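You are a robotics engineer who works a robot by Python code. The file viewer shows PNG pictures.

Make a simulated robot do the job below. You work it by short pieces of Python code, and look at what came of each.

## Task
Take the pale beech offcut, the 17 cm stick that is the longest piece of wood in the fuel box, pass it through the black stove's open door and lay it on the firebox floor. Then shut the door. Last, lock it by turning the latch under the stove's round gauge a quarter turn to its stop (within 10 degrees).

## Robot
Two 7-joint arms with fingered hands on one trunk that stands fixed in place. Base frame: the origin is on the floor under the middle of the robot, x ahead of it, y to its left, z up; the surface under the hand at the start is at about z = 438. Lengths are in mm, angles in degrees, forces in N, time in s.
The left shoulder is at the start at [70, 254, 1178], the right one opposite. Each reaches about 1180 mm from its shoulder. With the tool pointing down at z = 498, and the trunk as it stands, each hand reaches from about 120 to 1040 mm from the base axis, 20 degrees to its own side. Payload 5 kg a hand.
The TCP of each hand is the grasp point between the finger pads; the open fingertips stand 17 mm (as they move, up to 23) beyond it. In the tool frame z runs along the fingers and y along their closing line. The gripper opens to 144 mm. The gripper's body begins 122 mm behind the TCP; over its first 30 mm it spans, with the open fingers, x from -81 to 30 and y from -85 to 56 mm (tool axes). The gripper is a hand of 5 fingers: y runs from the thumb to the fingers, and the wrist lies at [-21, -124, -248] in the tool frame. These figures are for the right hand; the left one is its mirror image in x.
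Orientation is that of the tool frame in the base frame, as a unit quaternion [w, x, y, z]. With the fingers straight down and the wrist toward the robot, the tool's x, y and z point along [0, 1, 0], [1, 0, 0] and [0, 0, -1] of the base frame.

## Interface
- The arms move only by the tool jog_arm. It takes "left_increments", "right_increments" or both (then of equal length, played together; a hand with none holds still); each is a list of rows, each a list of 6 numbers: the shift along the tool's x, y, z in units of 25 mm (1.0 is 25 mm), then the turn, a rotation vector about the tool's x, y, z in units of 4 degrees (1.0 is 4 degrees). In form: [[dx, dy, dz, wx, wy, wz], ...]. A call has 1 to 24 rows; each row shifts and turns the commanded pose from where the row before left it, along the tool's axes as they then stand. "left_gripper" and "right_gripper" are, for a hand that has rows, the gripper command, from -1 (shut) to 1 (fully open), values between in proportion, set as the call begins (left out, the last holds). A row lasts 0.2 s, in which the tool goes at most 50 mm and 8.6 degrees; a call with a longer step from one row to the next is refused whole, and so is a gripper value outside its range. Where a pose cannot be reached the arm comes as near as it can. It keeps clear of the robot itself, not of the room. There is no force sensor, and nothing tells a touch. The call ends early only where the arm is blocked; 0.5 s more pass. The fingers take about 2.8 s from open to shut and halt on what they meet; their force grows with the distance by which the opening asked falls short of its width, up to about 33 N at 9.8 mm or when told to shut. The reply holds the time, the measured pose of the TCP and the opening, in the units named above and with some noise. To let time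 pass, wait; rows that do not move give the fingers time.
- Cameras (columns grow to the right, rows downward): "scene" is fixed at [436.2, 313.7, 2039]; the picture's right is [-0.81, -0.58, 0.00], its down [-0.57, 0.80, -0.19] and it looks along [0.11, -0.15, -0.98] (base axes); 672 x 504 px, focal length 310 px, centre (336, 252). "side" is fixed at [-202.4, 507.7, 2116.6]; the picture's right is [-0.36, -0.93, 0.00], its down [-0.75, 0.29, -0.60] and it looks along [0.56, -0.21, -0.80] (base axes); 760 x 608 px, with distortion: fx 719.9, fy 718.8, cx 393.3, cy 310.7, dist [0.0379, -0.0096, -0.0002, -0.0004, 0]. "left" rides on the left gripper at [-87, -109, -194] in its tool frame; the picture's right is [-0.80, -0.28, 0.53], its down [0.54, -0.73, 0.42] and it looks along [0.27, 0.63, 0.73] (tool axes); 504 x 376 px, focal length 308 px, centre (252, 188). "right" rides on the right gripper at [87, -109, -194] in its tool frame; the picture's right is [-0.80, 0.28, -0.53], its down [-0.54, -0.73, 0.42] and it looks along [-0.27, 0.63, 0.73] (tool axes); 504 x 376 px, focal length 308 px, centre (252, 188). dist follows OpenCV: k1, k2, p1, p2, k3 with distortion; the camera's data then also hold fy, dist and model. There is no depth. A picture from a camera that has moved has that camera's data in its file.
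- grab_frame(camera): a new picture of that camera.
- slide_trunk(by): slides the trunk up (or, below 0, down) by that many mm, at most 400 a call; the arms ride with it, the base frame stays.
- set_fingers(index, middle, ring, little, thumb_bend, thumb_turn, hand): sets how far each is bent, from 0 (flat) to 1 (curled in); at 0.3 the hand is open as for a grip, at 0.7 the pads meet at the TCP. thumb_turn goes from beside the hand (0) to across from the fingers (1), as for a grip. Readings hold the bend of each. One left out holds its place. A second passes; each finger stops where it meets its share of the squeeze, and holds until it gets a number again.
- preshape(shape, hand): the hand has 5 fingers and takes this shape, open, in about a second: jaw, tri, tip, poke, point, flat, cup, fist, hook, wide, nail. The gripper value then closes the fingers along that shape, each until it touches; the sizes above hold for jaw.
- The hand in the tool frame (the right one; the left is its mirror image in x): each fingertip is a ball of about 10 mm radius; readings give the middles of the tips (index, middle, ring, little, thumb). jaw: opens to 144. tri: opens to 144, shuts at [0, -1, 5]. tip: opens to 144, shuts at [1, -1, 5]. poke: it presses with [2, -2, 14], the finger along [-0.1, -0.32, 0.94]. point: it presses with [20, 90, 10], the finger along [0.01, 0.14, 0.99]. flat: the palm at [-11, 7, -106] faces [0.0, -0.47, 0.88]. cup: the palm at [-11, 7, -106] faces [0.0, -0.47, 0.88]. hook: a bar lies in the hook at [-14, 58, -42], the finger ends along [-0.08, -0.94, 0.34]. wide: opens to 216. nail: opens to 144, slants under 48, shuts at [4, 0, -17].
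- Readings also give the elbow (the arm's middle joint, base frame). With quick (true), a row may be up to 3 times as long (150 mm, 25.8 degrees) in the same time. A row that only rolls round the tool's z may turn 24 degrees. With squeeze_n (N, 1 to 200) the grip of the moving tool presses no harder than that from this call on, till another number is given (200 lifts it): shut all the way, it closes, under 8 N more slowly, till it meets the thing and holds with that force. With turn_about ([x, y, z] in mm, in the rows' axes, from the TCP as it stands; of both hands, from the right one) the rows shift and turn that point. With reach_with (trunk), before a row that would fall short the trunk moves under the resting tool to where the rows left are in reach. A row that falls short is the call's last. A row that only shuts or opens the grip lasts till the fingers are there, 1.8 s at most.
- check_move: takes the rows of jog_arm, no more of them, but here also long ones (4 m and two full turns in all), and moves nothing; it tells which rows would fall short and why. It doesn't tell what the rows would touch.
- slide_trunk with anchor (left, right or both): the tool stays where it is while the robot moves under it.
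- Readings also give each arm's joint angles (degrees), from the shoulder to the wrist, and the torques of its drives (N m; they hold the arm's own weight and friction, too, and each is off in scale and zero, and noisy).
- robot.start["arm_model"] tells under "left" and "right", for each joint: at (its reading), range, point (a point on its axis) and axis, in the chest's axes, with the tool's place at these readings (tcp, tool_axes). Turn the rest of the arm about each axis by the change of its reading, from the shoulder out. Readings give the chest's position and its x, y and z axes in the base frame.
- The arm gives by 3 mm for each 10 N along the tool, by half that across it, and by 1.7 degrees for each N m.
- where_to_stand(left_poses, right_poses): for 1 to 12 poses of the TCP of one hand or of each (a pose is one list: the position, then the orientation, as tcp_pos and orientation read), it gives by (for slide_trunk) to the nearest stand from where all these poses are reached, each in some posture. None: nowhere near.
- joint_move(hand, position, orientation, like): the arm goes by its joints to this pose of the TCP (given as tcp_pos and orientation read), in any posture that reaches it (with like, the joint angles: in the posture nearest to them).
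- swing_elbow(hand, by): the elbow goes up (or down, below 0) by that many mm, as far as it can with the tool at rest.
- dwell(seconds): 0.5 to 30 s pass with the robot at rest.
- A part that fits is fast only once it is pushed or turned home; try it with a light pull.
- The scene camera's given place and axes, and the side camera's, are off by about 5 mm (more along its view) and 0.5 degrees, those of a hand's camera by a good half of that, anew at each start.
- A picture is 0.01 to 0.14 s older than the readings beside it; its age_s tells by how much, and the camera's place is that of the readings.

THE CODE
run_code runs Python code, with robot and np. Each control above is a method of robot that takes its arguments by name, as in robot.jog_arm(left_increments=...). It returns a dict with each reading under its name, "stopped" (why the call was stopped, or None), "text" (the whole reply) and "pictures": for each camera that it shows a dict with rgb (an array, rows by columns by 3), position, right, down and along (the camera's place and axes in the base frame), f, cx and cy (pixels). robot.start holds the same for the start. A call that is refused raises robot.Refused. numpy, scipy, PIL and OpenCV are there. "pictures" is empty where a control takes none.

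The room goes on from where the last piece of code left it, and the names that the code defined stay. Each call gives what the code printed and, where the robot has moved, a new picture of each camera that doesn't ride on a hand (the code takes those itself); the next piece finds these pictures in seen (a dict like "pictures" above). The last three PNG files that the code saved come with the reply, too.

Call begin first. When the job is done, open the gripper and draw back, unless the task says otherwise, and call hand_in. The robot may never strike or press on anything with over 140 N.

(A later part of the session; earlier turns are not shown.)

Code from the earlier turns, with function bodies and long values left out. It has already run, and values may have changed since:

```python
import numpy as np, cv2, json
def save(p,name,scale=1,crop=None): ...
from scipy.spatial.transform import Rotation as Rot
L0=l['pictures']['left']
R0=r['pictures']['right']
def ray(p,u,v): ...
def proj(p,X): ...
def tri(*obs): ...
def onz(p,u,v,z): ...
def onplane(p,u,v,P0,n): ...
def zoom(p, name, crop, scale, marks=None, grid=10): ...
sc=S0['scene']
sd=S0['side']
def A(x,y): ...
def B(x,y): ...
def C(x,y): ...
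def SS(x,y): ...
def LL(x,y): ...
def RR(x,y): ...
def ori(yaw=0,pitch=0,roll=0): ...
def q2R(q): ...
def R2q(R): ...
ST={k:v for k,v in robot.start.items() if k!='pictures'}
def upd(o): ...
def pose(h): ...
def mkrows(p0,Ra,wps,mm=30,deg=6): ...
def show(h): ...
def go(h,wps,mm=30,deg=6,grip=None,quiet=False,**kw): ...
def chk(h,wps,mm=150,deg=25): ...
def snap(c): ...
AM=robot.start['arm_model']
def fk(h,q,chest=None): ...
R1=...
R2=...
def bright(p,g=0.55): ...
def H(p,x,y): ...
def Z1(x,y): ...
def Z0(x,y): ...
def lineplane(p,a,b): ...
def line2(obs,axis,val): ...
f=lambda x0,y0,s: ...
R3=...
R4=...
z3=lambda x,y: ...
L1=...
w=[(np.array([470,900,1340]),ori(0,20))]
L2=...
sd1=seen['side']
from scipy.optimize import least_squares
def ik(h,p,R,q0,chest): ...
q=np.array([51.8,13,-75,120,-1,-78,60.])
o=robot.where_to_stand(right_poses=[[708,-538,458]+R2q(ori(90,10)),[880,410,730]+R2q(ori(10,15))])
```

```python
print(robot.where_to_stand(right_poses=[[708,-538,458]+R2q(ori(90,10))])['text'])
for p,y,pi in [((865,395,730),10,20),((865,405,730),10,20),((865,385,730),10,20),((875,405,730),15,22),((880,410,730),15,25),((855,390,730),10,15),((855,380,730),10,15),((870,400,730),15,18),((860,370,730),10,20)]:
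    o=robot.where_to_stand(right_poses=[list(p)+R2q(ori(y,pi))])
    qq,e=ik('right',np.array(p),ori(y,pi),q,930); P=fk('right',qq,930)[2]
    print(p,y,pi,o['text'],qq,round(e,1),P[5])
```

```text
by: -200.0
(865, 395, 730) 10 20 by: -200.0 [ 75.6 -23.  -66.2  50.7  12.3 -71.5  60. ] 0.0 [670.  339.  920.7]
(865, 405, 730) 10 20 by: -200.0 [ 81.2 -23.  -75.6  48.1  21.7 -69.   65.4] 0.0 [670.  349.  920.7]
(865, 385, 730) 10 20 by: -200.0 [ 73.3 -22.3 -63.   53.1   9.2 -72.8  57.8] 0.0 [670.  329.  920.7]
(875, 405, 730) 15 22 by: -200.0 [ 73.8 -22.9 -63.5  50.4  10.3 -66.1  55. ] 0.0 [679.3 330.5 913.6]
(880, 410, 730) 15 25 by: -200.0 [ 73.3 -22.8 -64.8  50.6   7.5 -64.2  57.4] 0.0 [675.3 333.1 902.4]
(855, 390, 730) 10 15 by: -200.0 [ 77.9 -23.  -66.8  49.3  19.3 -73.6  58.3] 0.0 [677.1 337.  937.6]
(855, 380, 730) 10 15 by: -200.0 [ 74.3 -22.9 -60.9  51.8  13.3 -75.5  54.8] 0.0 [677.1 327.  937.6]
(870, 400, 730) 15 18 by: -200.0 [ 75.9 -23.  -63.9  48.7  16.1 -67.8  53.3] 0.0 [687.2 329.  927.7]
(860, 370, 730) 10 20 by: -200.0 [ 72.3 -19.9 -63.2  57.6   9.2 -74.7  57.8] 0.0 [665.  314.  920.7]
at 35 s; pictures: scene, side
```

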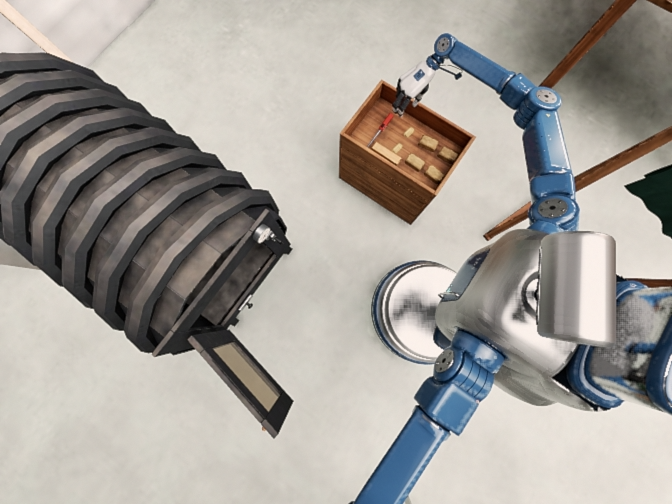

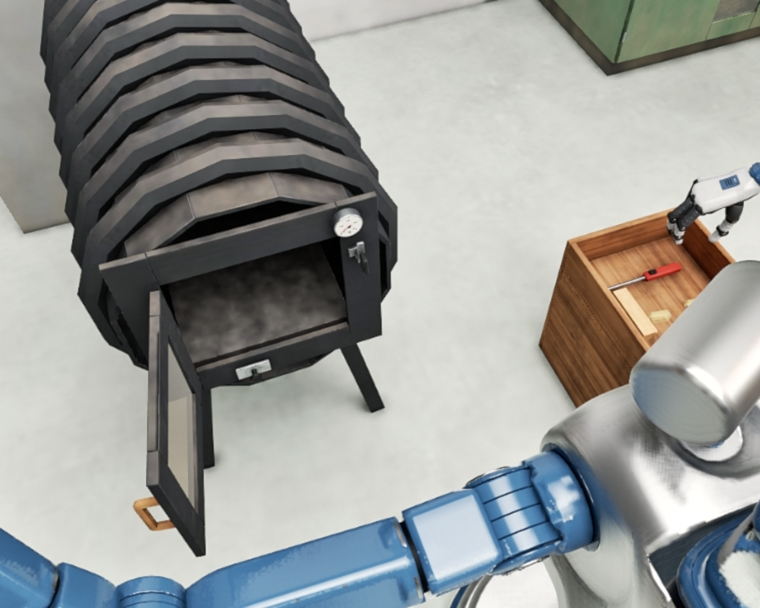

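```python
o=upd(robot.slide_trunk(by=-220,anchor='right')); print(o['stopped']); show('right'); show('left')
w=[(np.array([708,-545,620]),ori(90,10))]
o=chk('right',w+[(np.array([708,-538,460]),ori(90,10))])
if 'fall short' not in o['text']:
    go('right',w,mm=20)
    R5=snap('right'); save(R5,'r.png',2)
    print(ST['right_fingertips'])
```

```text
None
right tcp [ 702.4 -640.7  743.6] q [0.009, 0.175, 0.984, 0.042] w 70.7 
  j [67.2, 69.6, -51.8, 64.6, 116.5, -91.0, -74.4] elbow [254.0, -683.7, 903.8] chestz 957.6 
  tq [29.37, 14.63, 20.08, 5.18, 2.48, 0.57, 0.02]
left tcp [ 466.   900.1 1118.8] q [0.125, 0.694, 0.698, 0.123] w 143.6 
  j [7.6, 86.9, 56.9, 70.1, 85.6, -96.0, -22.4] elbow [88.8, 721.7, 960.7] chestz 957.6 
  tq [11.85, 46.42, 9.19, 9.66, 1.53, 2.36, 0.2]
every row is in reach
right fingertips at the last pose, as now bent (base frame): [[694.0, -491.0, 461.0], [718.0, -491.0, 461.0], [741.0, -561.0, 535.0], [758.0, -564.0, 543.0], [706.0, -584.0, 445.0]]
right tcp [ 704.2 -543.7  618.2] q [-0.001, -0.001, 0.996, 0.084] w 70.6 
  j [58.8, 61.2, -53.2, 62.7, 120.0, -93.1, -91.8] elbow [293.8, -648.3, 847.4] chestz 957.2 
  tq [31.94, 15.42, 18.99, 7.04, 2.93, -0.04, 0.21]
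[[11.9, 46.3, 6.5], [-12.0, 46.5, 5.4], [-34.8, -10.0, -79.1], [-52.1, -11.9, -87.2], [-0.1, -47.5, 4.5]]
at 42 s; pictures: scene, side, r.png
```

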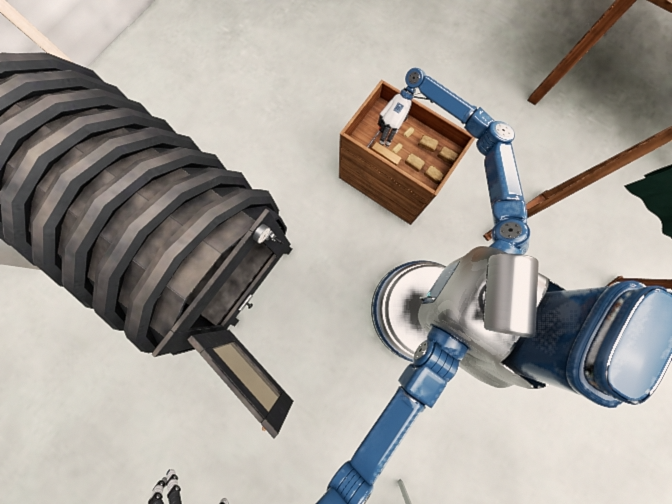

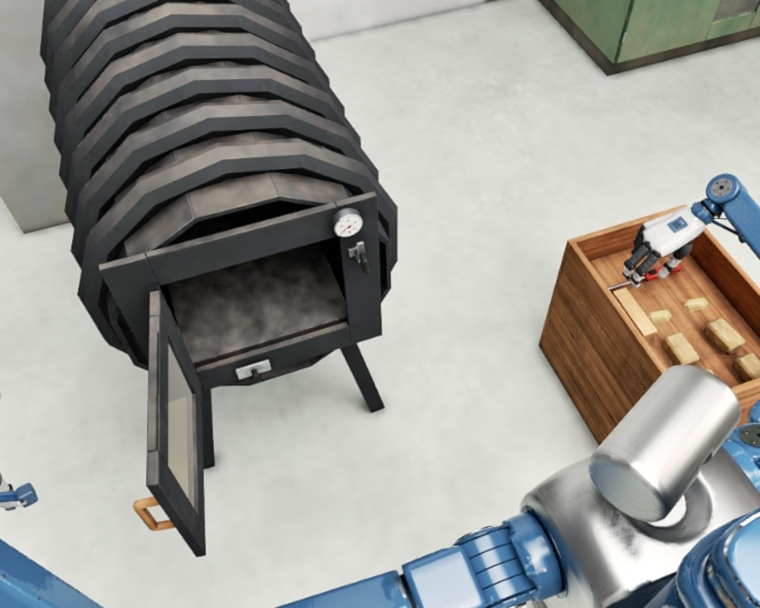

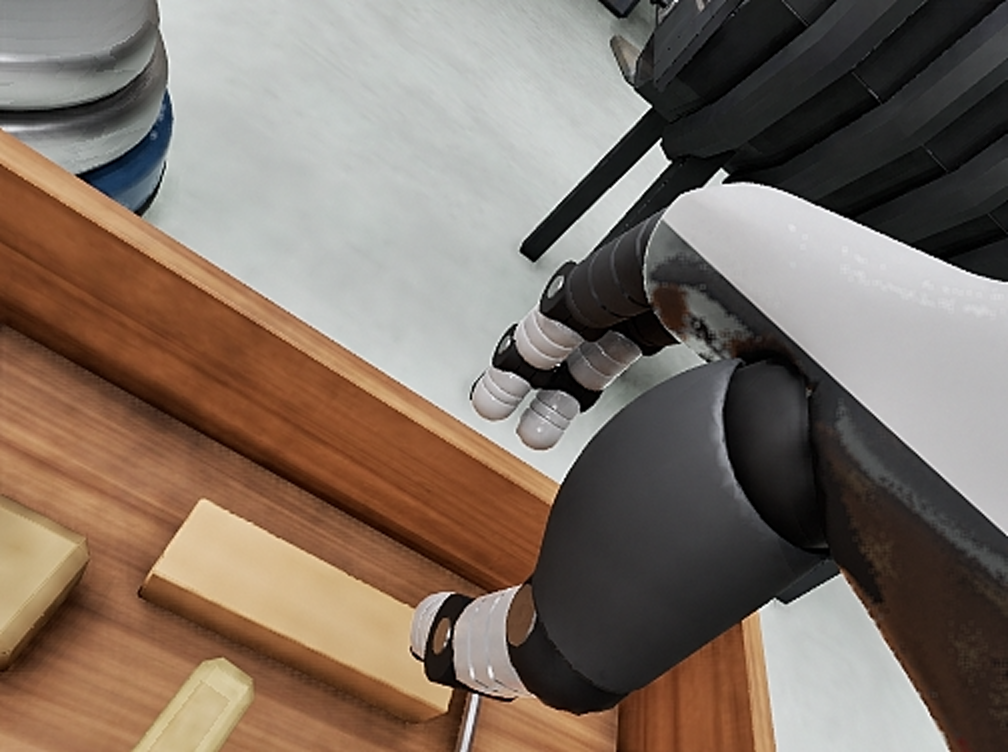

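```python
p,R=pose('right')
for t in ST['right_fingertips']: print((proj(R5,p+R@np.array(t))+.5)*2)
for nm,uv,xx in [('pip',(557,284),20),('dip',(503,345),20),('thumb ip',(520,617),12),('thumb dip',(440,635),10)]:
    X=onplane(*H(R5,*uv),p+R@np.array([xx,0,0]),R[:,0]); print(nm,R.T@(X-p))
pts={
'near left':[z3(185,722),H(R4,179,454),H(R5,203,498)],
'near right':[z3(340,855),H(R4,164,510),H(R5,152,570)],
'far right':[z3(778,341),H(R4,391,544),H(R5,447,712)],
'near right bottom':[z3(320,865),H(R4,159,526),H(R5,138,594)],
}
for k,v in pts.items(): print(k,*tri(*v))
for uv in [(203,498),(152,570),(447,712)]: print(onz(*H(R5,*uv),471))
print(onz(*H(R5,138,594),438), onz(*H(R5,425,722),438))
for uv in [(222,657),(254,682),(250,705)]: print('fl',onz(*H(R5,*uv),450))
for uv in [(0,160),(540,503)]: print('wall top inner',onz(*H(R5,*uv),546))
for uv in [(0,322),(480,590)]: print('wall bottom inner',onz(*H(R5,*uv),438))
```

```text
[495.  406.3]
[540.1 434. ]
[722.  523.2]
[786.4 550.9]
[445.  633.9]
pip [ 20.   89.4 -31.9]
dip [20.  75.9  3.7]
thumb ip [ 12.  -56.8 -62.6]
thumb dip [ 10.  -54.7 -15.4]
near left [ 614.  -516.8  471.7] [3.5, 2.4, 1.1]
near right [ 613.5 -560.   473.1] [2.6, 1.9, 0.8]
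far right [ 781.7 -558.3  470.2] [2.4, 1.6, 1.0]
near right bottom [ 615.1 -560.5  442. ] [3.2, 1.3, 1.9]
[ 613.  -517.1  471. ]
[ 612.9 -559.8  471. ]
[ 780.4 -559.3  471. ]
[ 613.4 -560.1  438. ] [ 784.8 -556.6  438. ]
fl [ 663.3 -573.9  450. ]
fl [ 683. -578.  450.]
fl [ 686.1 -587.8  450. ]
wall top inner [ 460.4 -461.6  546. ]
wall top inner [ 768.1 -464.   546. ]
wall bottom inner [ 470.5 -464.9  438. ]
wall bottom inner [ 799.1 -464.6  438. ]
at 42 s; pictures: none, as the robot has not moved
```

```python
print(robot.where_to_stand(left_poses=[[480,620,1400]+R2q(ori(0,70,60))])['text'])
# profile pose: tool x along the ray of the side camera
P=np.array([470,640,1330.]); d=P-sd['position']; d/=np.linalg.norm(d); print(d)
best=[]
for s in (1,-1):
  for a in range(0,360,15):
    x=s*d; z=np.cross(x,[0,0,1.]); z/=np.linalg.norm(z); z=Rot.from_rotvec(x*np.radians(a)).apply(z); y=np.cross(z,x)
    Rr=np.c_[x,y,z]
    ang=np.degrees(Rot.from_matrix(pose('left')[1].T@Rr).magnitude())
    best.append((ang,s,a,Rr))
best.sort(key=lambda t:t[0])
for b in best[:5]: print(b[:3],b[3].round(2).tolist(), P+b[3]@np.array([21,-124,-248]))
```

```text
by: 0.0
[ 0.6  0.1 -0.8]
(np.float64(82.75095786604787), 1, 30) [[0.64, 0.74, -0.2], [0.13, -0.36, -0.92], [-0.75, 0.57, -0.33]] [ 442.4  916.6 1325.1]
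(np.float64(83.62903160849564), 1, 15) [[0.64, 0.76, -0.0], [0.13, -0.11, -0.99], [-0.75, 0.63, -0.17]] [ 390.   901.1 1277.7]
(np.float64(84.08616260881455), 1, 45) [[0.64, 0.66, -0.39], [0.13, -0.59, -0.8], [-0.75, 0.46, -0.46]] [ 497.6  913.5 1371.8]
(np.float64(86.65094499732025), 1, 0) [[0.64, 0.74, 0.19], [0.13, 0.15, -0.98], [-0.75, 0.66, 0.0]] [ 343.9  867.9 1232.7]
(np.float64(87.53012393081754), 1, 60) [[0.64, 0.54, -0.54], [0.13, -0.78, -0.62], [-0.75, 0.33, -0.57]] [ 551.9  891.9 1414.5]
at 42 s; pictures: scene, side
```

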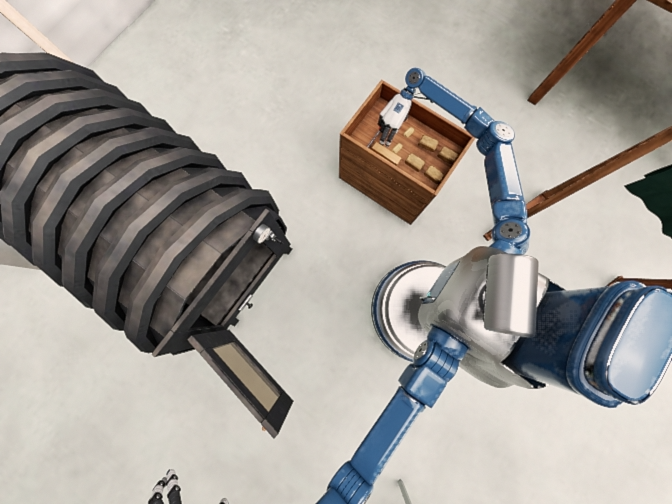

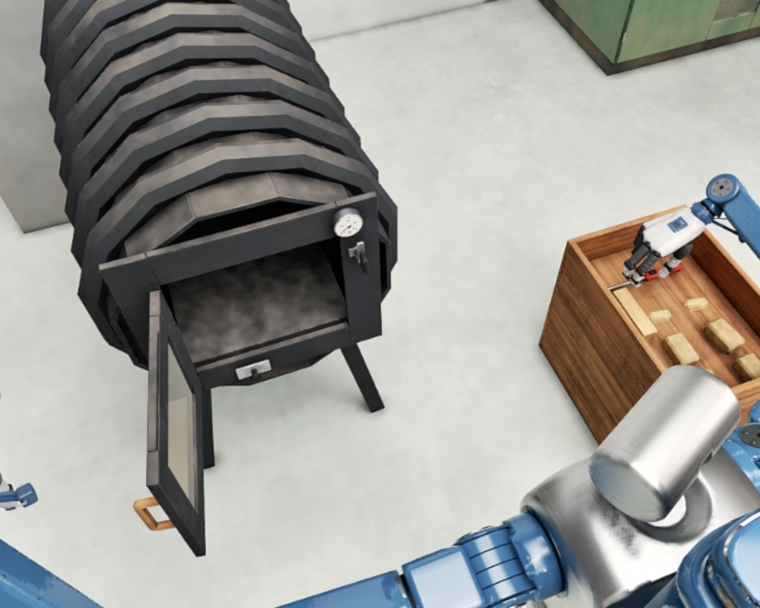

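```python
Rr=[b for b in best if b[1]==1 and b[2]==0][0][3]
w=[(np.array([470,880,1260]),ori(0,30)),(np.array([470,640,1330.]),Rr)]
o=chk('left',w)
if 'fall short' not in o['text']:
    upd(robot.preshape(shape='tri',hand='left'))
    go('left',w,grip=-0.2)
    upd(robot.dwell(seconds=1))
    sp=snap('side'); p,R=pose('left'); print(ST['left_fingertips'])
    c=proj(sp,p+R@np.array([0,0,-60])).astype(int); print(c)
    crop=(max(c[0]-90,0),c[1]-100,c[0]+90,c[1]+100)
    zoom(sp,'a.png',crop,5,marks=[p+R@np.array(t) for t in ST['left_fingertips']]+[p+R@np.array([-15,y,z]) for y in (60,80,100) for z in (0,-40,-80,-120)],grid=20)
```

```text
every row is in reach
left fingertips at the last pose, as now bent (base frame): [[524.0, 646.0, 1390.0], [541.0, 648.0, 1372.0], [555.0, 657.0, 1355.0], [562.0, 686.0, 1337.0], [407.0, 626.0, 1275.0]]
left tcp [ 468.3  639.2 1330.3] q [0.668, 0.614, 0.353, -0.229] w 57.6 
  j [-1.3, 81.0, 55.0, 82.1, 159.4, -62.0, 10.6] elbow [90.9, 721.3, 914.5] chestz 957.5 
  tq [14.16, 41.6, 11.51, 5.74, 2.21, 1.78, 0.05]
[[-12.3, 39.2, 6.7], [12.6, 39.5, 6.5], [35.0, -10.7, -78.4], [51.6, -12.2, -88.5], [0.4, -39.4, 3.7]]
[ 79 334]
at 48 s; pictures: scene, side, a.png
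```

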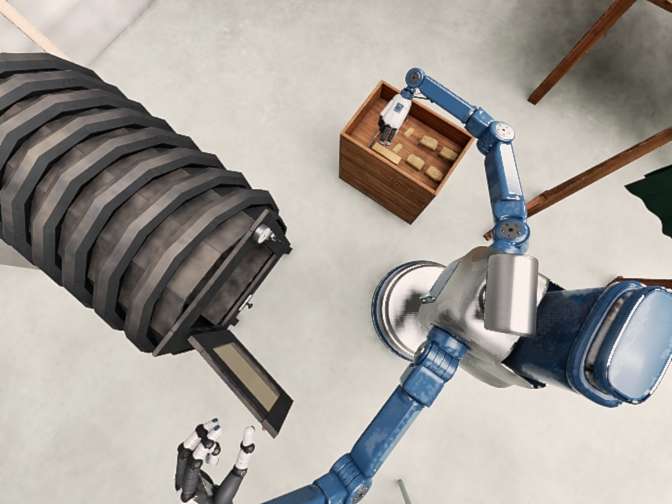

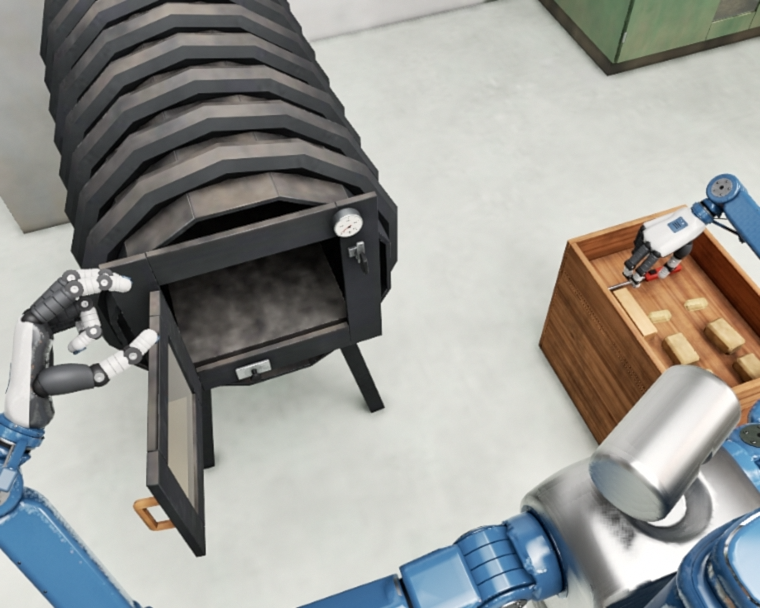

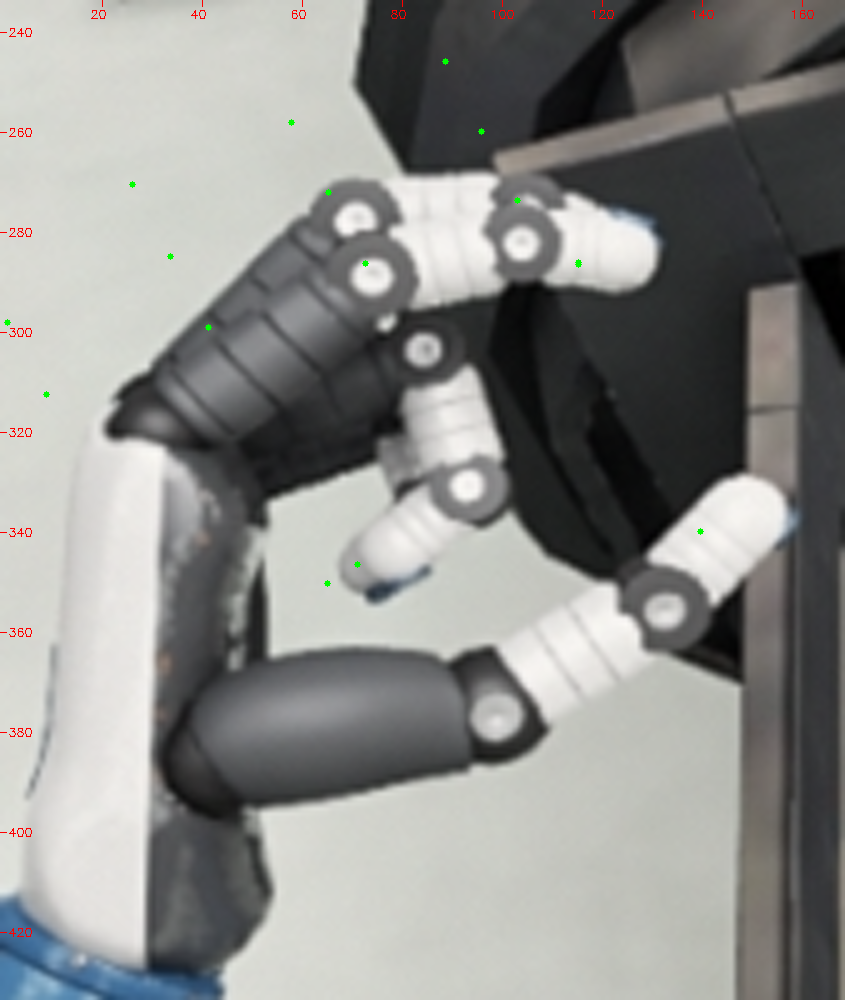

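```python
zoom(R5,'a.png',(195,160,305,350),5)
zoom(R5,'b.png',(50,230,250,376),5)
```

```text
at 48 s; pictures: a.png, b.png
```

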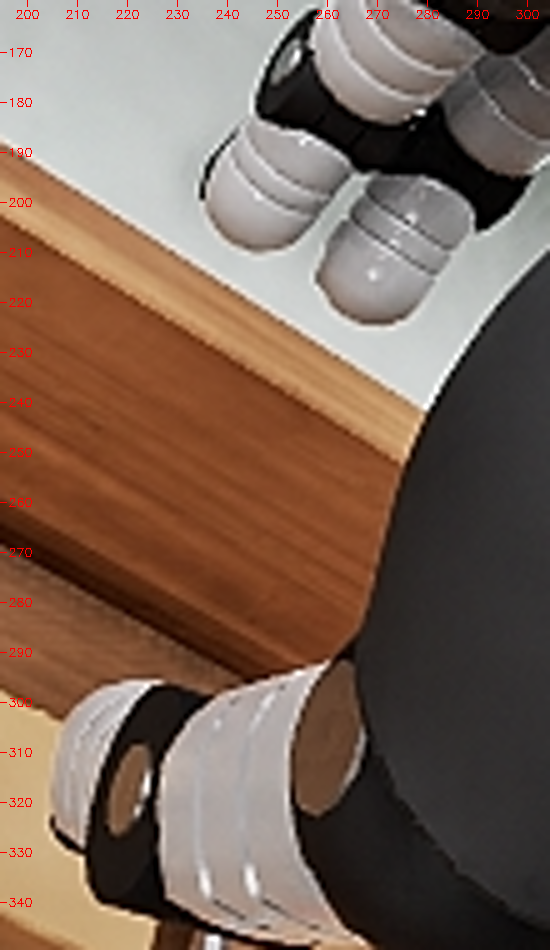

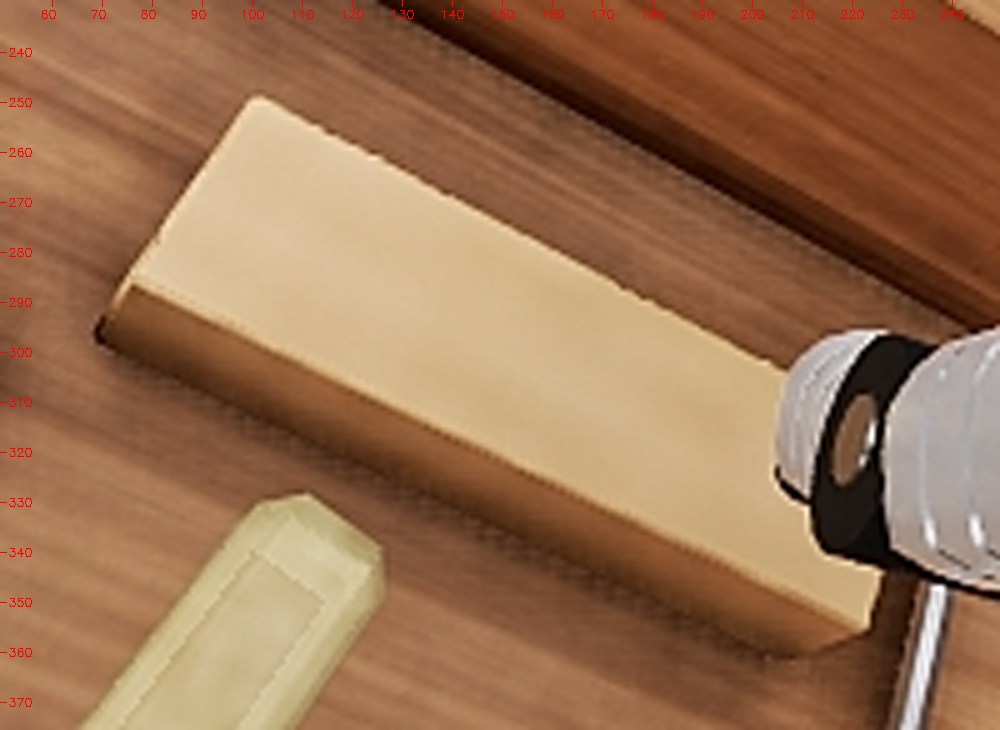

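```python
for nm,ps in [('right',[R0,R1,R2,R3,R4,R5]),('left',[L0,L1,L2]),('side',[sd,sp]),('scene',[sc])]:
    for p_ in ps: p_['cam']=nm
z5=lambda x,y:(R5,50+x/5-.5,230+y/5-.5)
z4=lambda x,y:(R4,60+x/6-.5,200+y/6-.5)
zt=lambda x,y:(R5,195+x/5-.5,160+y/5-.5)
zs=lambda x,y:(sp,0+x/5-.5,234+y/5-.5)
zd=lambda x,y:(sd,110+x/4-.5,270+y/4-.5)
TR={
'st_nl':[z3(185,722),z4(180,160),z5(256,94),RR(175,741),SS(387,473),C(458,583)],
'st_nr':[z3(340,855),z4(143,331),z5(130,279),SS(407,441),C(510,567)],
'st_fl':[z3(655,230),z4(820,285),RR(252,604),SS(260,391),C(333,403)],
'st_fr':[z3(778,341),z4(815,432),z5(868,630),RR(281,615),SS(281,361),C(384,391)],
'st_nrb':[z3(320,865),z4(117,375),z5(103,338)],
'box_fl':[H(R3,465,125),RR(284,453),SS(103,318),C(150,203)],
'box_in':[H(R3,427,212),H(R4,513,483)],
'open_br':[H(R1,281,405),H(R2,389,562),H(L0,765,277),B(805,470)],
'open_bl':[H(R1,50,127),H(R2,112,245),H(L0,484,452)],
'seam_br':[H(R1,241,466),H(R2,335,628),H(L0,780,308)],
'plate_br':[H(R1,296,535),H(L0,850,265),(sd,381.5,335)],
'plate_tr':[H(R1,719,12),H(R2,946,174),A(516,87),B(889,78)],
'plate_tl':[A(64,667),B(58,299),H(L1,540,137),H(L2,791,300)],
'seam_tl':[A(134,567),B(200,261),H(L1,624,79),H(L2,886,253)],
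'open_tr':[H(R1,514,52),H(L0,652,8),B(779,203)],
'vent1':[H(R1,77,208),H(R2,144,336),H(L0,556,428),H(L1,809,296)],
'grip_t':[Z1(270,412),Z0(483,172)],
'grip_b':[Z1(135,622),Z0(545,368)],
'door_hi':[A(207,583),zd(199,81),H(L1,668,151),H(L2,925,317)],
'door_ho':[A(191,598),zd(159,86),H(L1,650,160),H(L2,907,326)],
'door_fi':[A(552,977),zd(194,857),H(L1,892,607)],
'door_fo':[A(537,995),zd(146,862),H(L1,860,617)],
'door_bi':[A(614,845),zd(383,1140),H(L1,918,663)],
}
pR,RR_=pose('right'); pL,RL_=pose('left')
KN=[(pR+RR_@np.array([11.9,46.1,6.1]),zt(261,196)),(pR+RR_@np.array([-12.2,46,5.8]),zt(372,269)),(pR+RR_@np.array([0,-47.3,4.3]),zt(118,762)),
    (pL+RL_@np.array([-12.3,39.2,6.7]),zs(622,255)),(pL+RL_@np.array([0.4,-39.4,3.7]),zs(745,512))]
cams=['right','left','side','scene']
def corr(p,c):
    M=np.c_[p['right'],p['down'],p['along']]
    M2=M@Rot.from_rotvec(np.radians(c[3:6])).as_matrix()
    q=dict(p); q['position']=np.array(p['position'])+M@c[:3]; q['right'],q['down'],q['along']=M2.T
    return q
names=list(TR); X0=np.array([tri(*TR[k])[0] for k in names])
sig=np.array([[3,3,3,.3,.3,.3]]*2+[[5,5,10,.5,.5,.5]]*2)
def res(v,verbose=False):
    c=v[:24].reshape(4,6); X=v[24:].reshape(-1,3); r=[(c/sig).ravel()]
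    for k,x in zip(names,X):
        e=[proj(corr(p,c[cams.index(p['cam'])]),x)-np.array([u,w_]) for p,u,w_ in TR[k]]
        if verbose: print(k,x,np.array(e).round(1).tolist())
        r+= [ee/0.7 for ee in e]
    for x,(p,u,w_) in KN:
        e=proj(corr(p,c[cams.index(p['cam'])]),x)-np.array([u,w_])
        if verbose: print('known',e)
        r.append(e/1.5)
    return np.concatenate(r)
s=least_squares(res,np.r_[np.zeros(24),X0.ravel()],loss='soft_l1')
CAL=dict(zip(cams,s.x[:24].reshape(4,6))); 
for k in CAL: print(k,CAL[k].round(2).tolist())
_=res(s.x,True)
PT=dict(zip(names,s.x[24:].reshape(-1,3)))
```

```text
right [0.49, 1.38, 0.4, -0.4, 0.19, 0.34]
left [0.88, 0.91, 0.36, 0.01, -0.02, 0.11]
side [-0.99, 2.21, 5.46, -0.1, -0.58, -0.01]
scene [2.74, -0.59, 2.91, -0.02, 0.18, 0.04]
st_nl [ 615.3 -520.   473.3] [[0.2, 0.4], [0.7, -0.3], [0.0, 0.1], [-0.3, 0.5], [-0.1, -0.2], [-0.1, 0.2]]
st_nr [ 615.5 -562.4  472. ] [[0.2, -0.7], [-0.4, -0.1], [-0.0, 0.1], [0.1, 0.4], [0.1, -0.1]]
st_fl [ 780.3 -521.4  473.7] [[0.1, 0.2], [0.1, -0.3], [0.3, -0.3], [0.2, -0.2], [-0.1, 0.9]]
st_fr [ 781.4 -563.   472.1] [[0.1, -0.1], [0.1, -0.2], [-0.1, 0.1], [0.1, 0.7], [0.1, 0.2], [-0.5, -0.1]]
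st_nrb [ 616.6 -562.6  441.1] [[-0.1, -0.3], [0.7, 0.2], [-0.5, -0.2]]
box_fl [ 947.9 -450.7  548.6] [[-0.0, 0.1], [-0.2, 0.3], [-0.6, 0.1], [0.1, -0.5]]
box_in [ 926.5 -471.3  446. ] [[-0.1, 0.1], [0.1, -0.0]]
open_br [784.  265.8 693.2] [[-0.0, -0.4], [-1.0, 0.4], [-0.1, -2.1], [0.1, -0.2]]
open_bl [787.9 633.5 695.3] [[0.2, -0.6], [-0.6, 0.6], [-0.1, -0.6]]
seam_br [787.  264.4 612.4] [[1.2, -0.1], [-0.3, -0.2], [0.4, 0.7]]
plate_br [781.6 183.3 616.2] [[0.5, -0.1], [0.5, 1.5], [-0.4, -0.2]]
plate_tr [ 783.9  180.5 1098.9] [[0.4, -0.9], [-1.0, 0.4], [0.3, -0.2], [0.9, -0.2]]
plate_tl [ 782.9  717.1 1104.2] [[-1.4, 0.5], [0.1, -0.9], [-0.1, 0.3], [1.8, 0.2]]
seam_tl [ 787.9  633.9 1094.8] [[0.6, -0.1], [0.3, 0.8], [-0.0, 0.0], [-1.5, -0.6]]
open_tr [ 781.1  267.3 1015.1] [[-0.7, 0.0], [0.5, -0.3], [-0.6, -0.6]]
vent1 [778.9 549.4 665.5] [[0.8, -0.1], [-0.5, 0.2], [-0.2, 0.5], [0.1, -0.4]]
grip_t [726.8 231.3 980.7] [[0.8, -0.1], [0.1, 0.8]]
grip_b [726.2 230.4 941.2] [[0.2, -0.1], [0.0, 0.3]]
door_hi [ 759.5  633.  1028.8] [[0.2, -0.4], [0.0, 0.5], [-0.7, -0.7], [0.1, 0.2]]
door_ho [ 760.7  649.5 1030.6] [[0.2, 0.1], [0.9, 0.7], [-0.3, -0.3], [-0.5, -0.1]]
door_fi [ 366.8  701.6 1030.5] [[0.0, -0.3], [-0.3, -0.0], [0.1, 0.0]]
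door_fo [ 368.1  717.7 1035.8] [[-0.2, 0.5], [0.3, 0.1], [-0.0, -0.1]]
door_bi [366.7 701.1 686.4] [[0.1, -0.3], [-0.2, -0.0], [0.1, 0.0]]
known [-1.2  0.6]
known [-1.1  0.5]
known [2.8 0.6]
known [-1.  -1.6]
known [-1.2  1. ]
at 48 s; pictures: none, as the robot has not moved
```

```python
def cal(p,nm=None): return corr(p,CAL[nm or p['cam']])
def snapc(c):
    p=snap(c); p['cam']=c; return cal(p)
def tips(h):
    p,R=pose(h); return np.array([p+R@np.array(t) for t in ST[h+'_fingertips']])
def settle(h,p,R,n=2,tol=1.0):
    for i in range(n):
        pp,RR2=pose(h)
        if np.linalg.norm(pp-p)<tol and np.degrees(Rot.from_matrix(RR2.T@R).magnitude())<0.6: break
        go(h,(p,R),mm=10,quiet=True)
Rg=ori(90,13)
go('right',(np.array([708,-548,560]),Rg),mm=15,grip=-0.2)
go('right',(np.array([708,-546,503]),Rg),mm=10)
settle('right',np.array([708,-546,503]),Rg); show('right')
print(tips('right'))
R6=snapc('right'); zoom(R6,'a.png',(60,120,380,376),3,marks=[PT[k] for k in ('st_nl','st_nr','st_fl','st_fr','st_nrb')]+list(tips('right')[[0,1,4]]),grid=20)
s6=snapc('side'); zoom(s6,'b.png',(560,200,760,380),5,grid=20)
```

```text
right tcp [ 710.2 -548.4  559.4] q [0.0, -0.001, 0.993, 0.116] w 57.7 
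  j [55.3, 57.7, -52.4, 55.1, 121.2, -93.3, -98.6] elbow [307.9, -637.4, 818.7] chestz 957.5 
  tq [32.71, 18.93, 17.35, 6.86, 3.05, -0.45, 0.21]
right tcp [ 707.4 -545.1  504.3] q [-0.001, -0.002, 0.993, 0.114] w 57.7 
  j [53.1, 55.5, -54.1, 51.4, 121.2, -91.0, -103.1] elbow [312.5, -620.5, 798.0] chestz 955.7 
  tq [33.94, 19.24, 17.56, 6.3, 3.04, -0.61, 0.3]
right tcp [ 706.8 -544.9  503.3] q [0.002, -0.001, 0.993, 0.117] w 57.7 
  j [52.8, 55.5, -53.9, 51.5, 121.4, -90.8, -103.4] elbow [311.9, -621.7, 800.7] chestz 955.7 
  tq [33.62, 19.21, 17.39, 6.6, 2.78, -0.78, 0.34]
[[ 694.4 -505.7  506.1]
 [ 718.6 -505.6  507.2]
 [ 741.8 -572.5  576.6]
 [ 757.3 -577.8  586. ]
 [ 706.1 -584.5  490. ]]
at 53 s; pictures: scene, side, a.png, b.png
```

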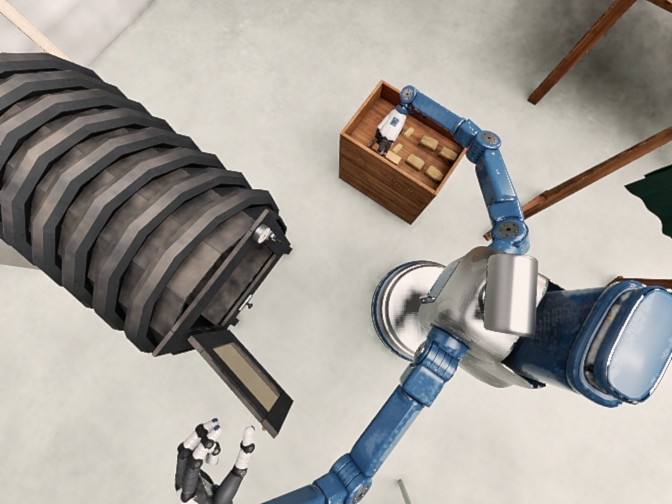

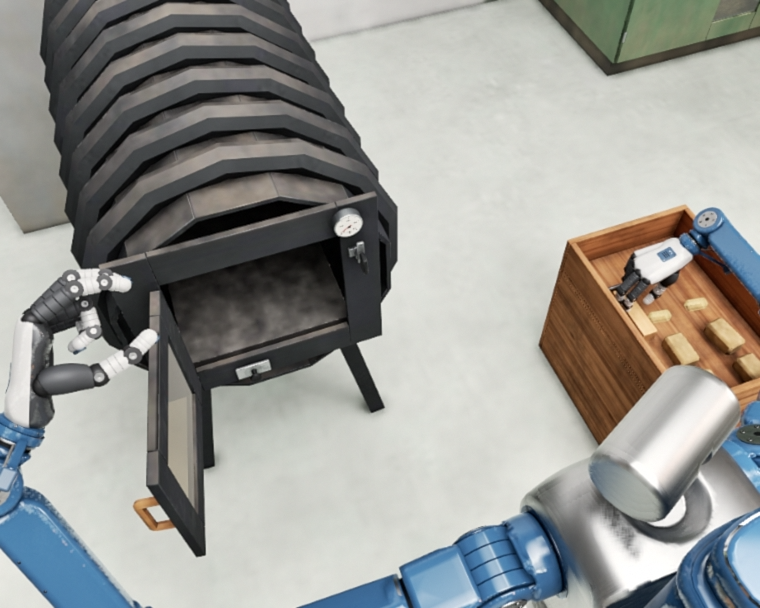

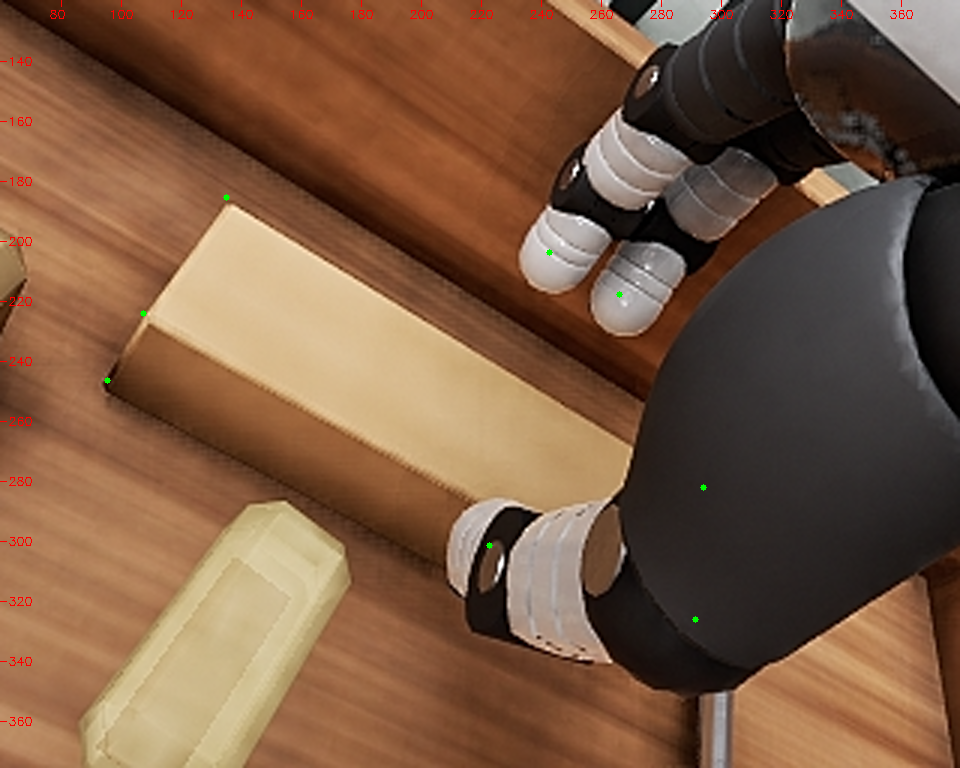

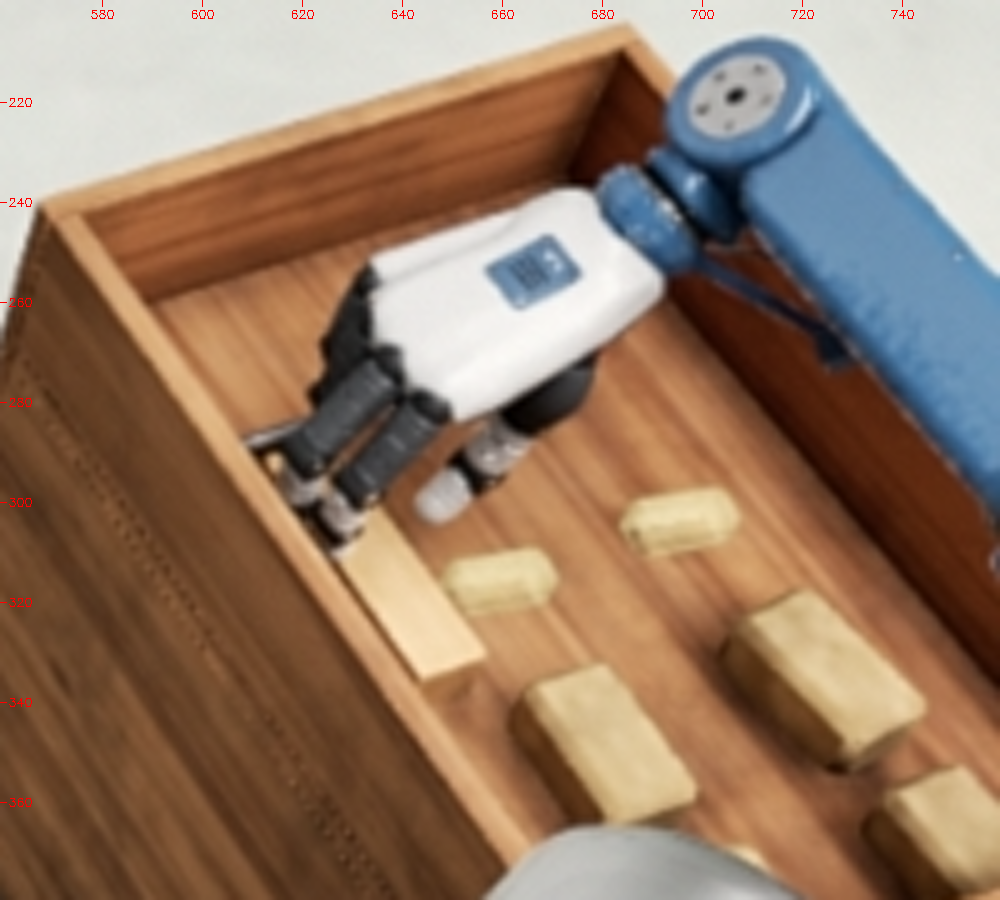

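```python
z6=lambda x,y:(R6,60+x/3-.5,120+y/3-.5)
for uv in [(230,204),(148,318)]: print(onz(*z6(*uv),470))
print(onz(*z6(108,388),438))
go('right',(np.array([708,-544.5,480]),Rg),mm=6); print(tips('right')[[0,1,4]])
go('right',(np.array([708,-544.5,464]),Rg),mm=4); print(tips('right')[[0,1,4]], ST['right_fingertips'])
R7=snapc('right'); zoom(R7,'a.png',(60,120,380,376),3,grid=20)
s6=snapc('side'); zoom(s6,'b.png',(560,200,760,380),5,grid=20)
```

```text
[ 616.7 -518.4  470. ]
[ 616.8 -561.4  470. ]
[ 617.7 -562.5  438. ]
right tcp [ 709.5 -545.7  479.5] q [-0.001, -0.001, 0.994, 0.111] w 57.7 
  j [52.2, 53.9, -54.0, 48.9, 120.0, -90.5, -105.1] elbow [324.3, -617.0, 792.1] chestz 955.7 
  tq [33.56, 20.55, 16.75, 7.07, 2.73, -0.63, 0.21]
[[ 697.1 -506.5  481.9]
 [ 721.3 -506.3  482.8]
 [ 708.8 -585.5  466.7]]
right tcp [ 707.9 -543.   464.7] q [0.0, -0.001, 0.994, 0.111] w 57.7 
  j [51.3, 53.2, -53.8, 48.2, 119.7, -89.9, -106.0] elbow [318.0, -611.3, 784.6] chestz 955.8 
  tq [32.84, 19.75, 15.27, 7.81, 2.6, -0.59, -0.07]
[[ 695.5 -503.8  467.1]
 [ 719.7 -503.6  468.1]
 [ 707.9 -581.2  451.7]] [[12.3, 38.8, 6.3], [-11.9, 39.1, 5.4], [-35.3, -9.9, -77.6], [-50.8, -12.9, -87.9], [0.1, -40.1, 4.3]]
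at 55 s; pictures: scene, side, a.png, b.png
```

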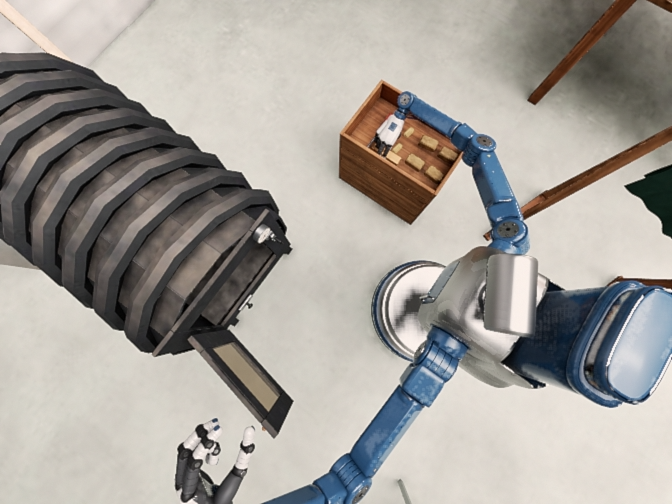

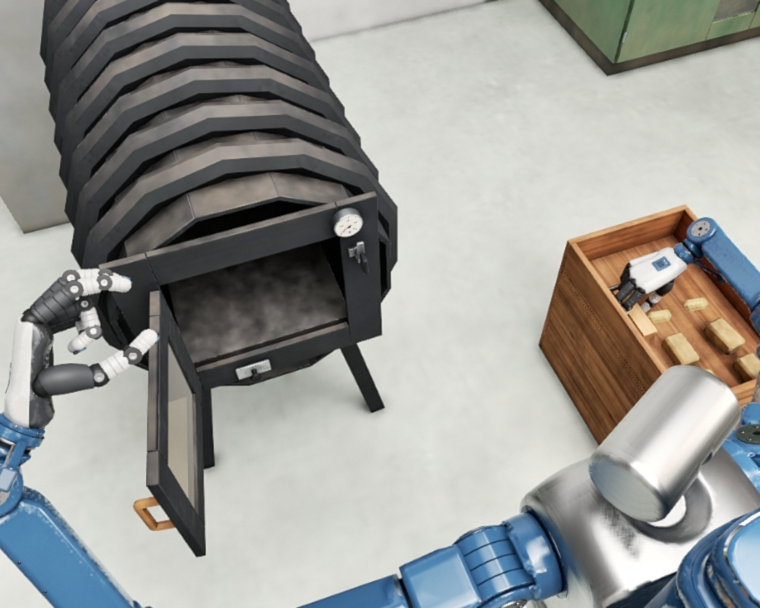

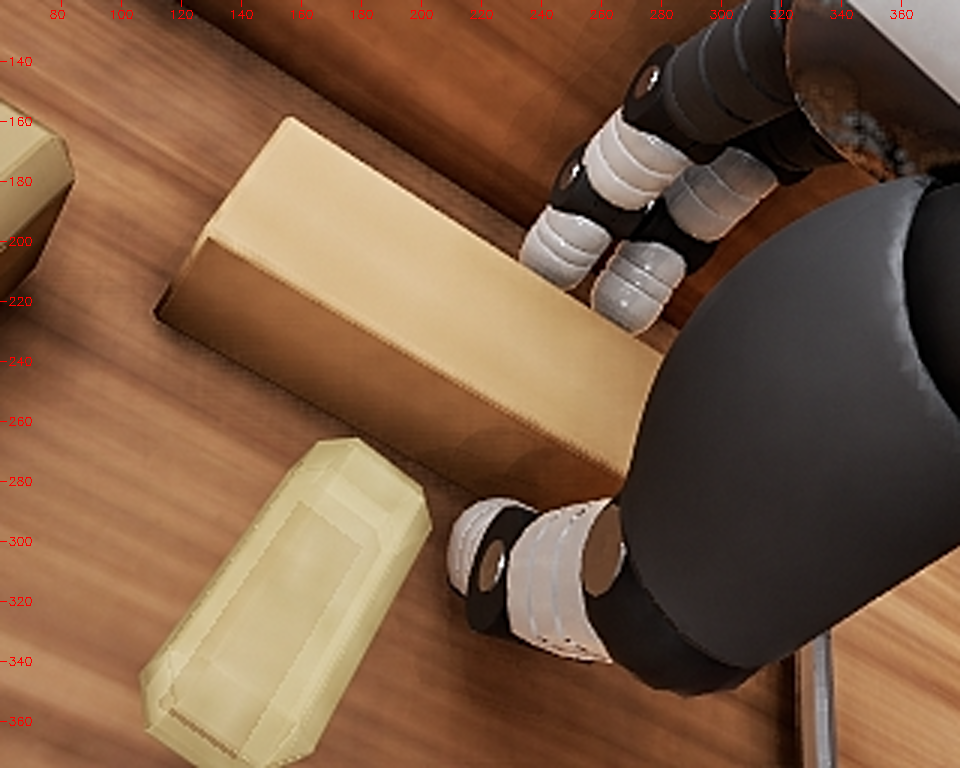

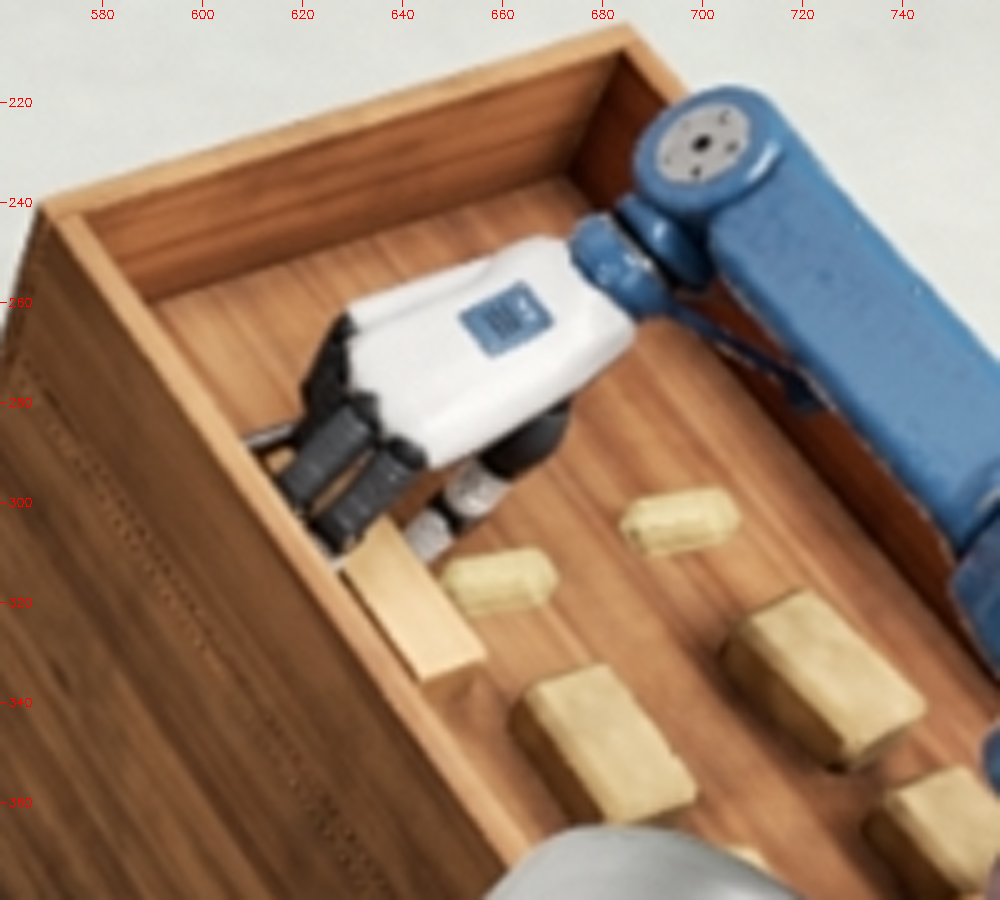

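```python
upd(robot.jog_arm(right_increments=[[0]*6],right_gripper=-0.3))
Rg=ori(90,10)
go('right',(np.array([708,-542,460.5]),Rg),mm=2,deg=1); print(tips('right')[[0,1,4]])
o=upd(robot.jog_arm(right_increments=[[0]*6]*5,right_gripper=-1,squeeze_n=20)); show('right'); print(tips('right')[[0,1,4]], ST['right_fingertips'])
R7=snapc('right'); zoom(R7,'a.png',(60,120,380,376),3,grid=20)
```

```text
right tcp [ 707.1 -543.9  462.7] q [0.001, -0.001, 0.996, 0.084] w 48.9 
  j [51.8, 54.4, -56.2, 51.3, 118.8, -87.1, -104.3] elbow [313.6, -618.1, 787.9] chestz 956.1 
  tq [29.96, 17.23, 13.76, 7.08, 2.39, -0.36, 0.09]
[[ 694.  -508.   462.9]
 [ 718.4 -509.1  463.8]
 [ 706.7 -578.9  452.2]]
right tcp [ 708.3 -542.3  461.4] q [0.001, 0.001, 0.996, 0.087] w 39.6 
  j [51.7, 54.4, -56.1, 51.1, 119.1, -87.0, -104.5] elbow [313.5, -616.8, 788.6] chestz 955.9 
  tq [32.97, 19.17, 15.87, 7.06, 2.77, -0.8, 0.08]
[[ 694.6 -513.7  461.3]
 [ 720.3 -512.6  462.2]
 [ 708.1 -571.7  452.6]] [[13.8, 28.1, 5.0], [-11.9, 29.4, 4.4], [-35.9, -8.0, -92.4], [-51.8, -7.4, -100.1], [0.2, -30.5, 3.6]]
at 59 s; pictures: scene, side, a.png
```

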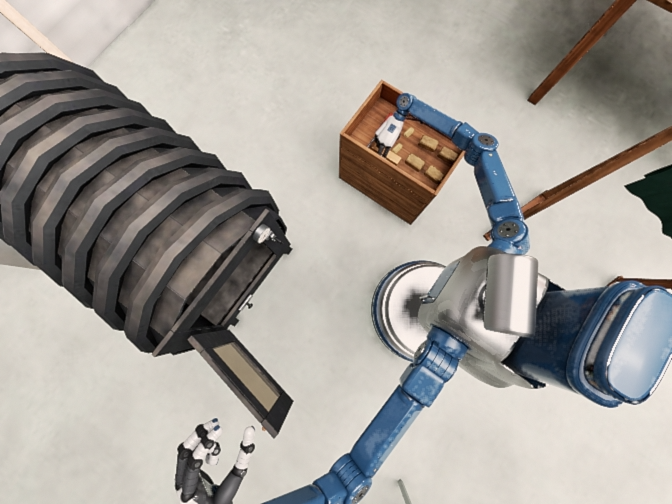

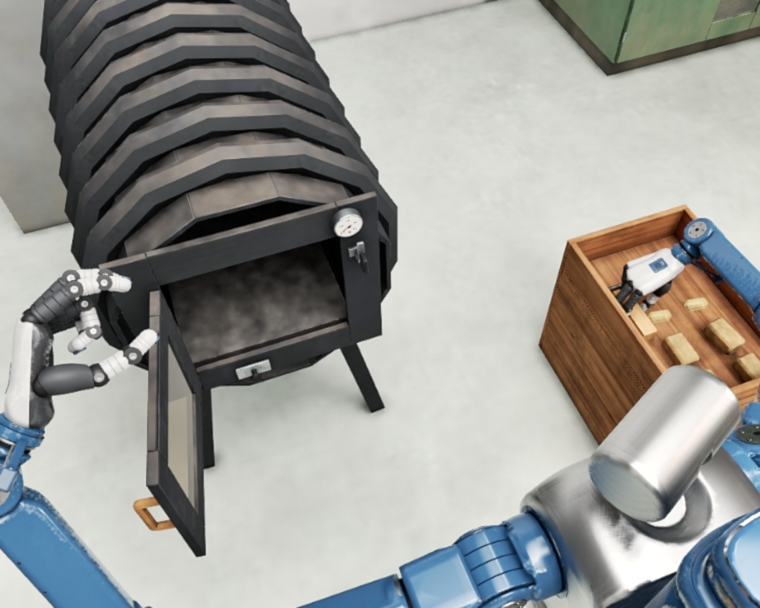

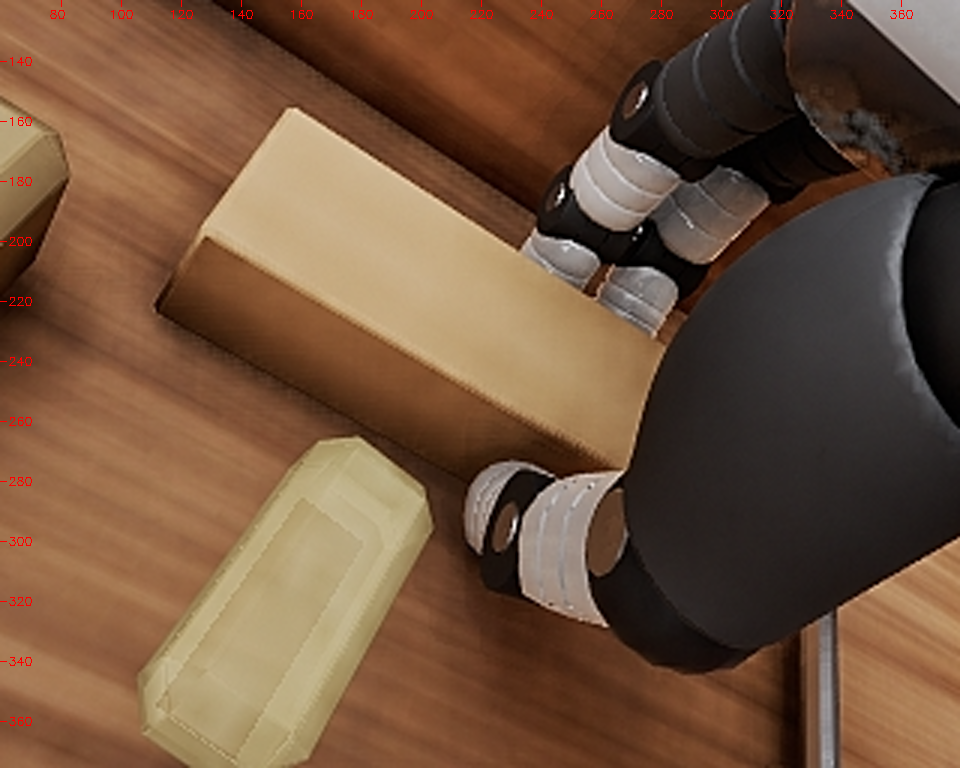

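```python
pg,Rg0=pose('right')
STK=np.array([[x,y,z] for x in (616,784) for y in (-521,-563) for z in (438,470)],float)
STK_t=(STK-pg)@Rg0
def stick():
    p,R=pose('right'); return p+STK_t@R.T
go('right',(pg+np.array([0,-3,25]),Rg),mm=5); print(ST['right_fingertips'])
upd(robot.dwell(seconds=1))
R8=snapc('right'); zoom(R8,'a.png',(60,120,380,376),3,marks=stick(),grid=20)
```

```text
right tcp [ 708.3 -545.8  485.2] q [0.001, -0.003, 0.996, 0.085] w 39.5 
  j [52.7, 55.6, -55.4, 52.9, 118.8, -88.5, -102.9] elbow [313.2, -621.0, 799.3] chestz 955.9 
  tq [33.23, 17.99, 17.28, 6.23, 3.1, -0.75, 0.23]
[[13.8, 28.1, 5.0], [-11.9, 29.4, 4.4], [-36.6, -5.5, -92.1], [-51.8, -7.4, -100.1], [0.2, -30.5, 3.6]]
at 62 s; pictures: scene, side, a.png
```

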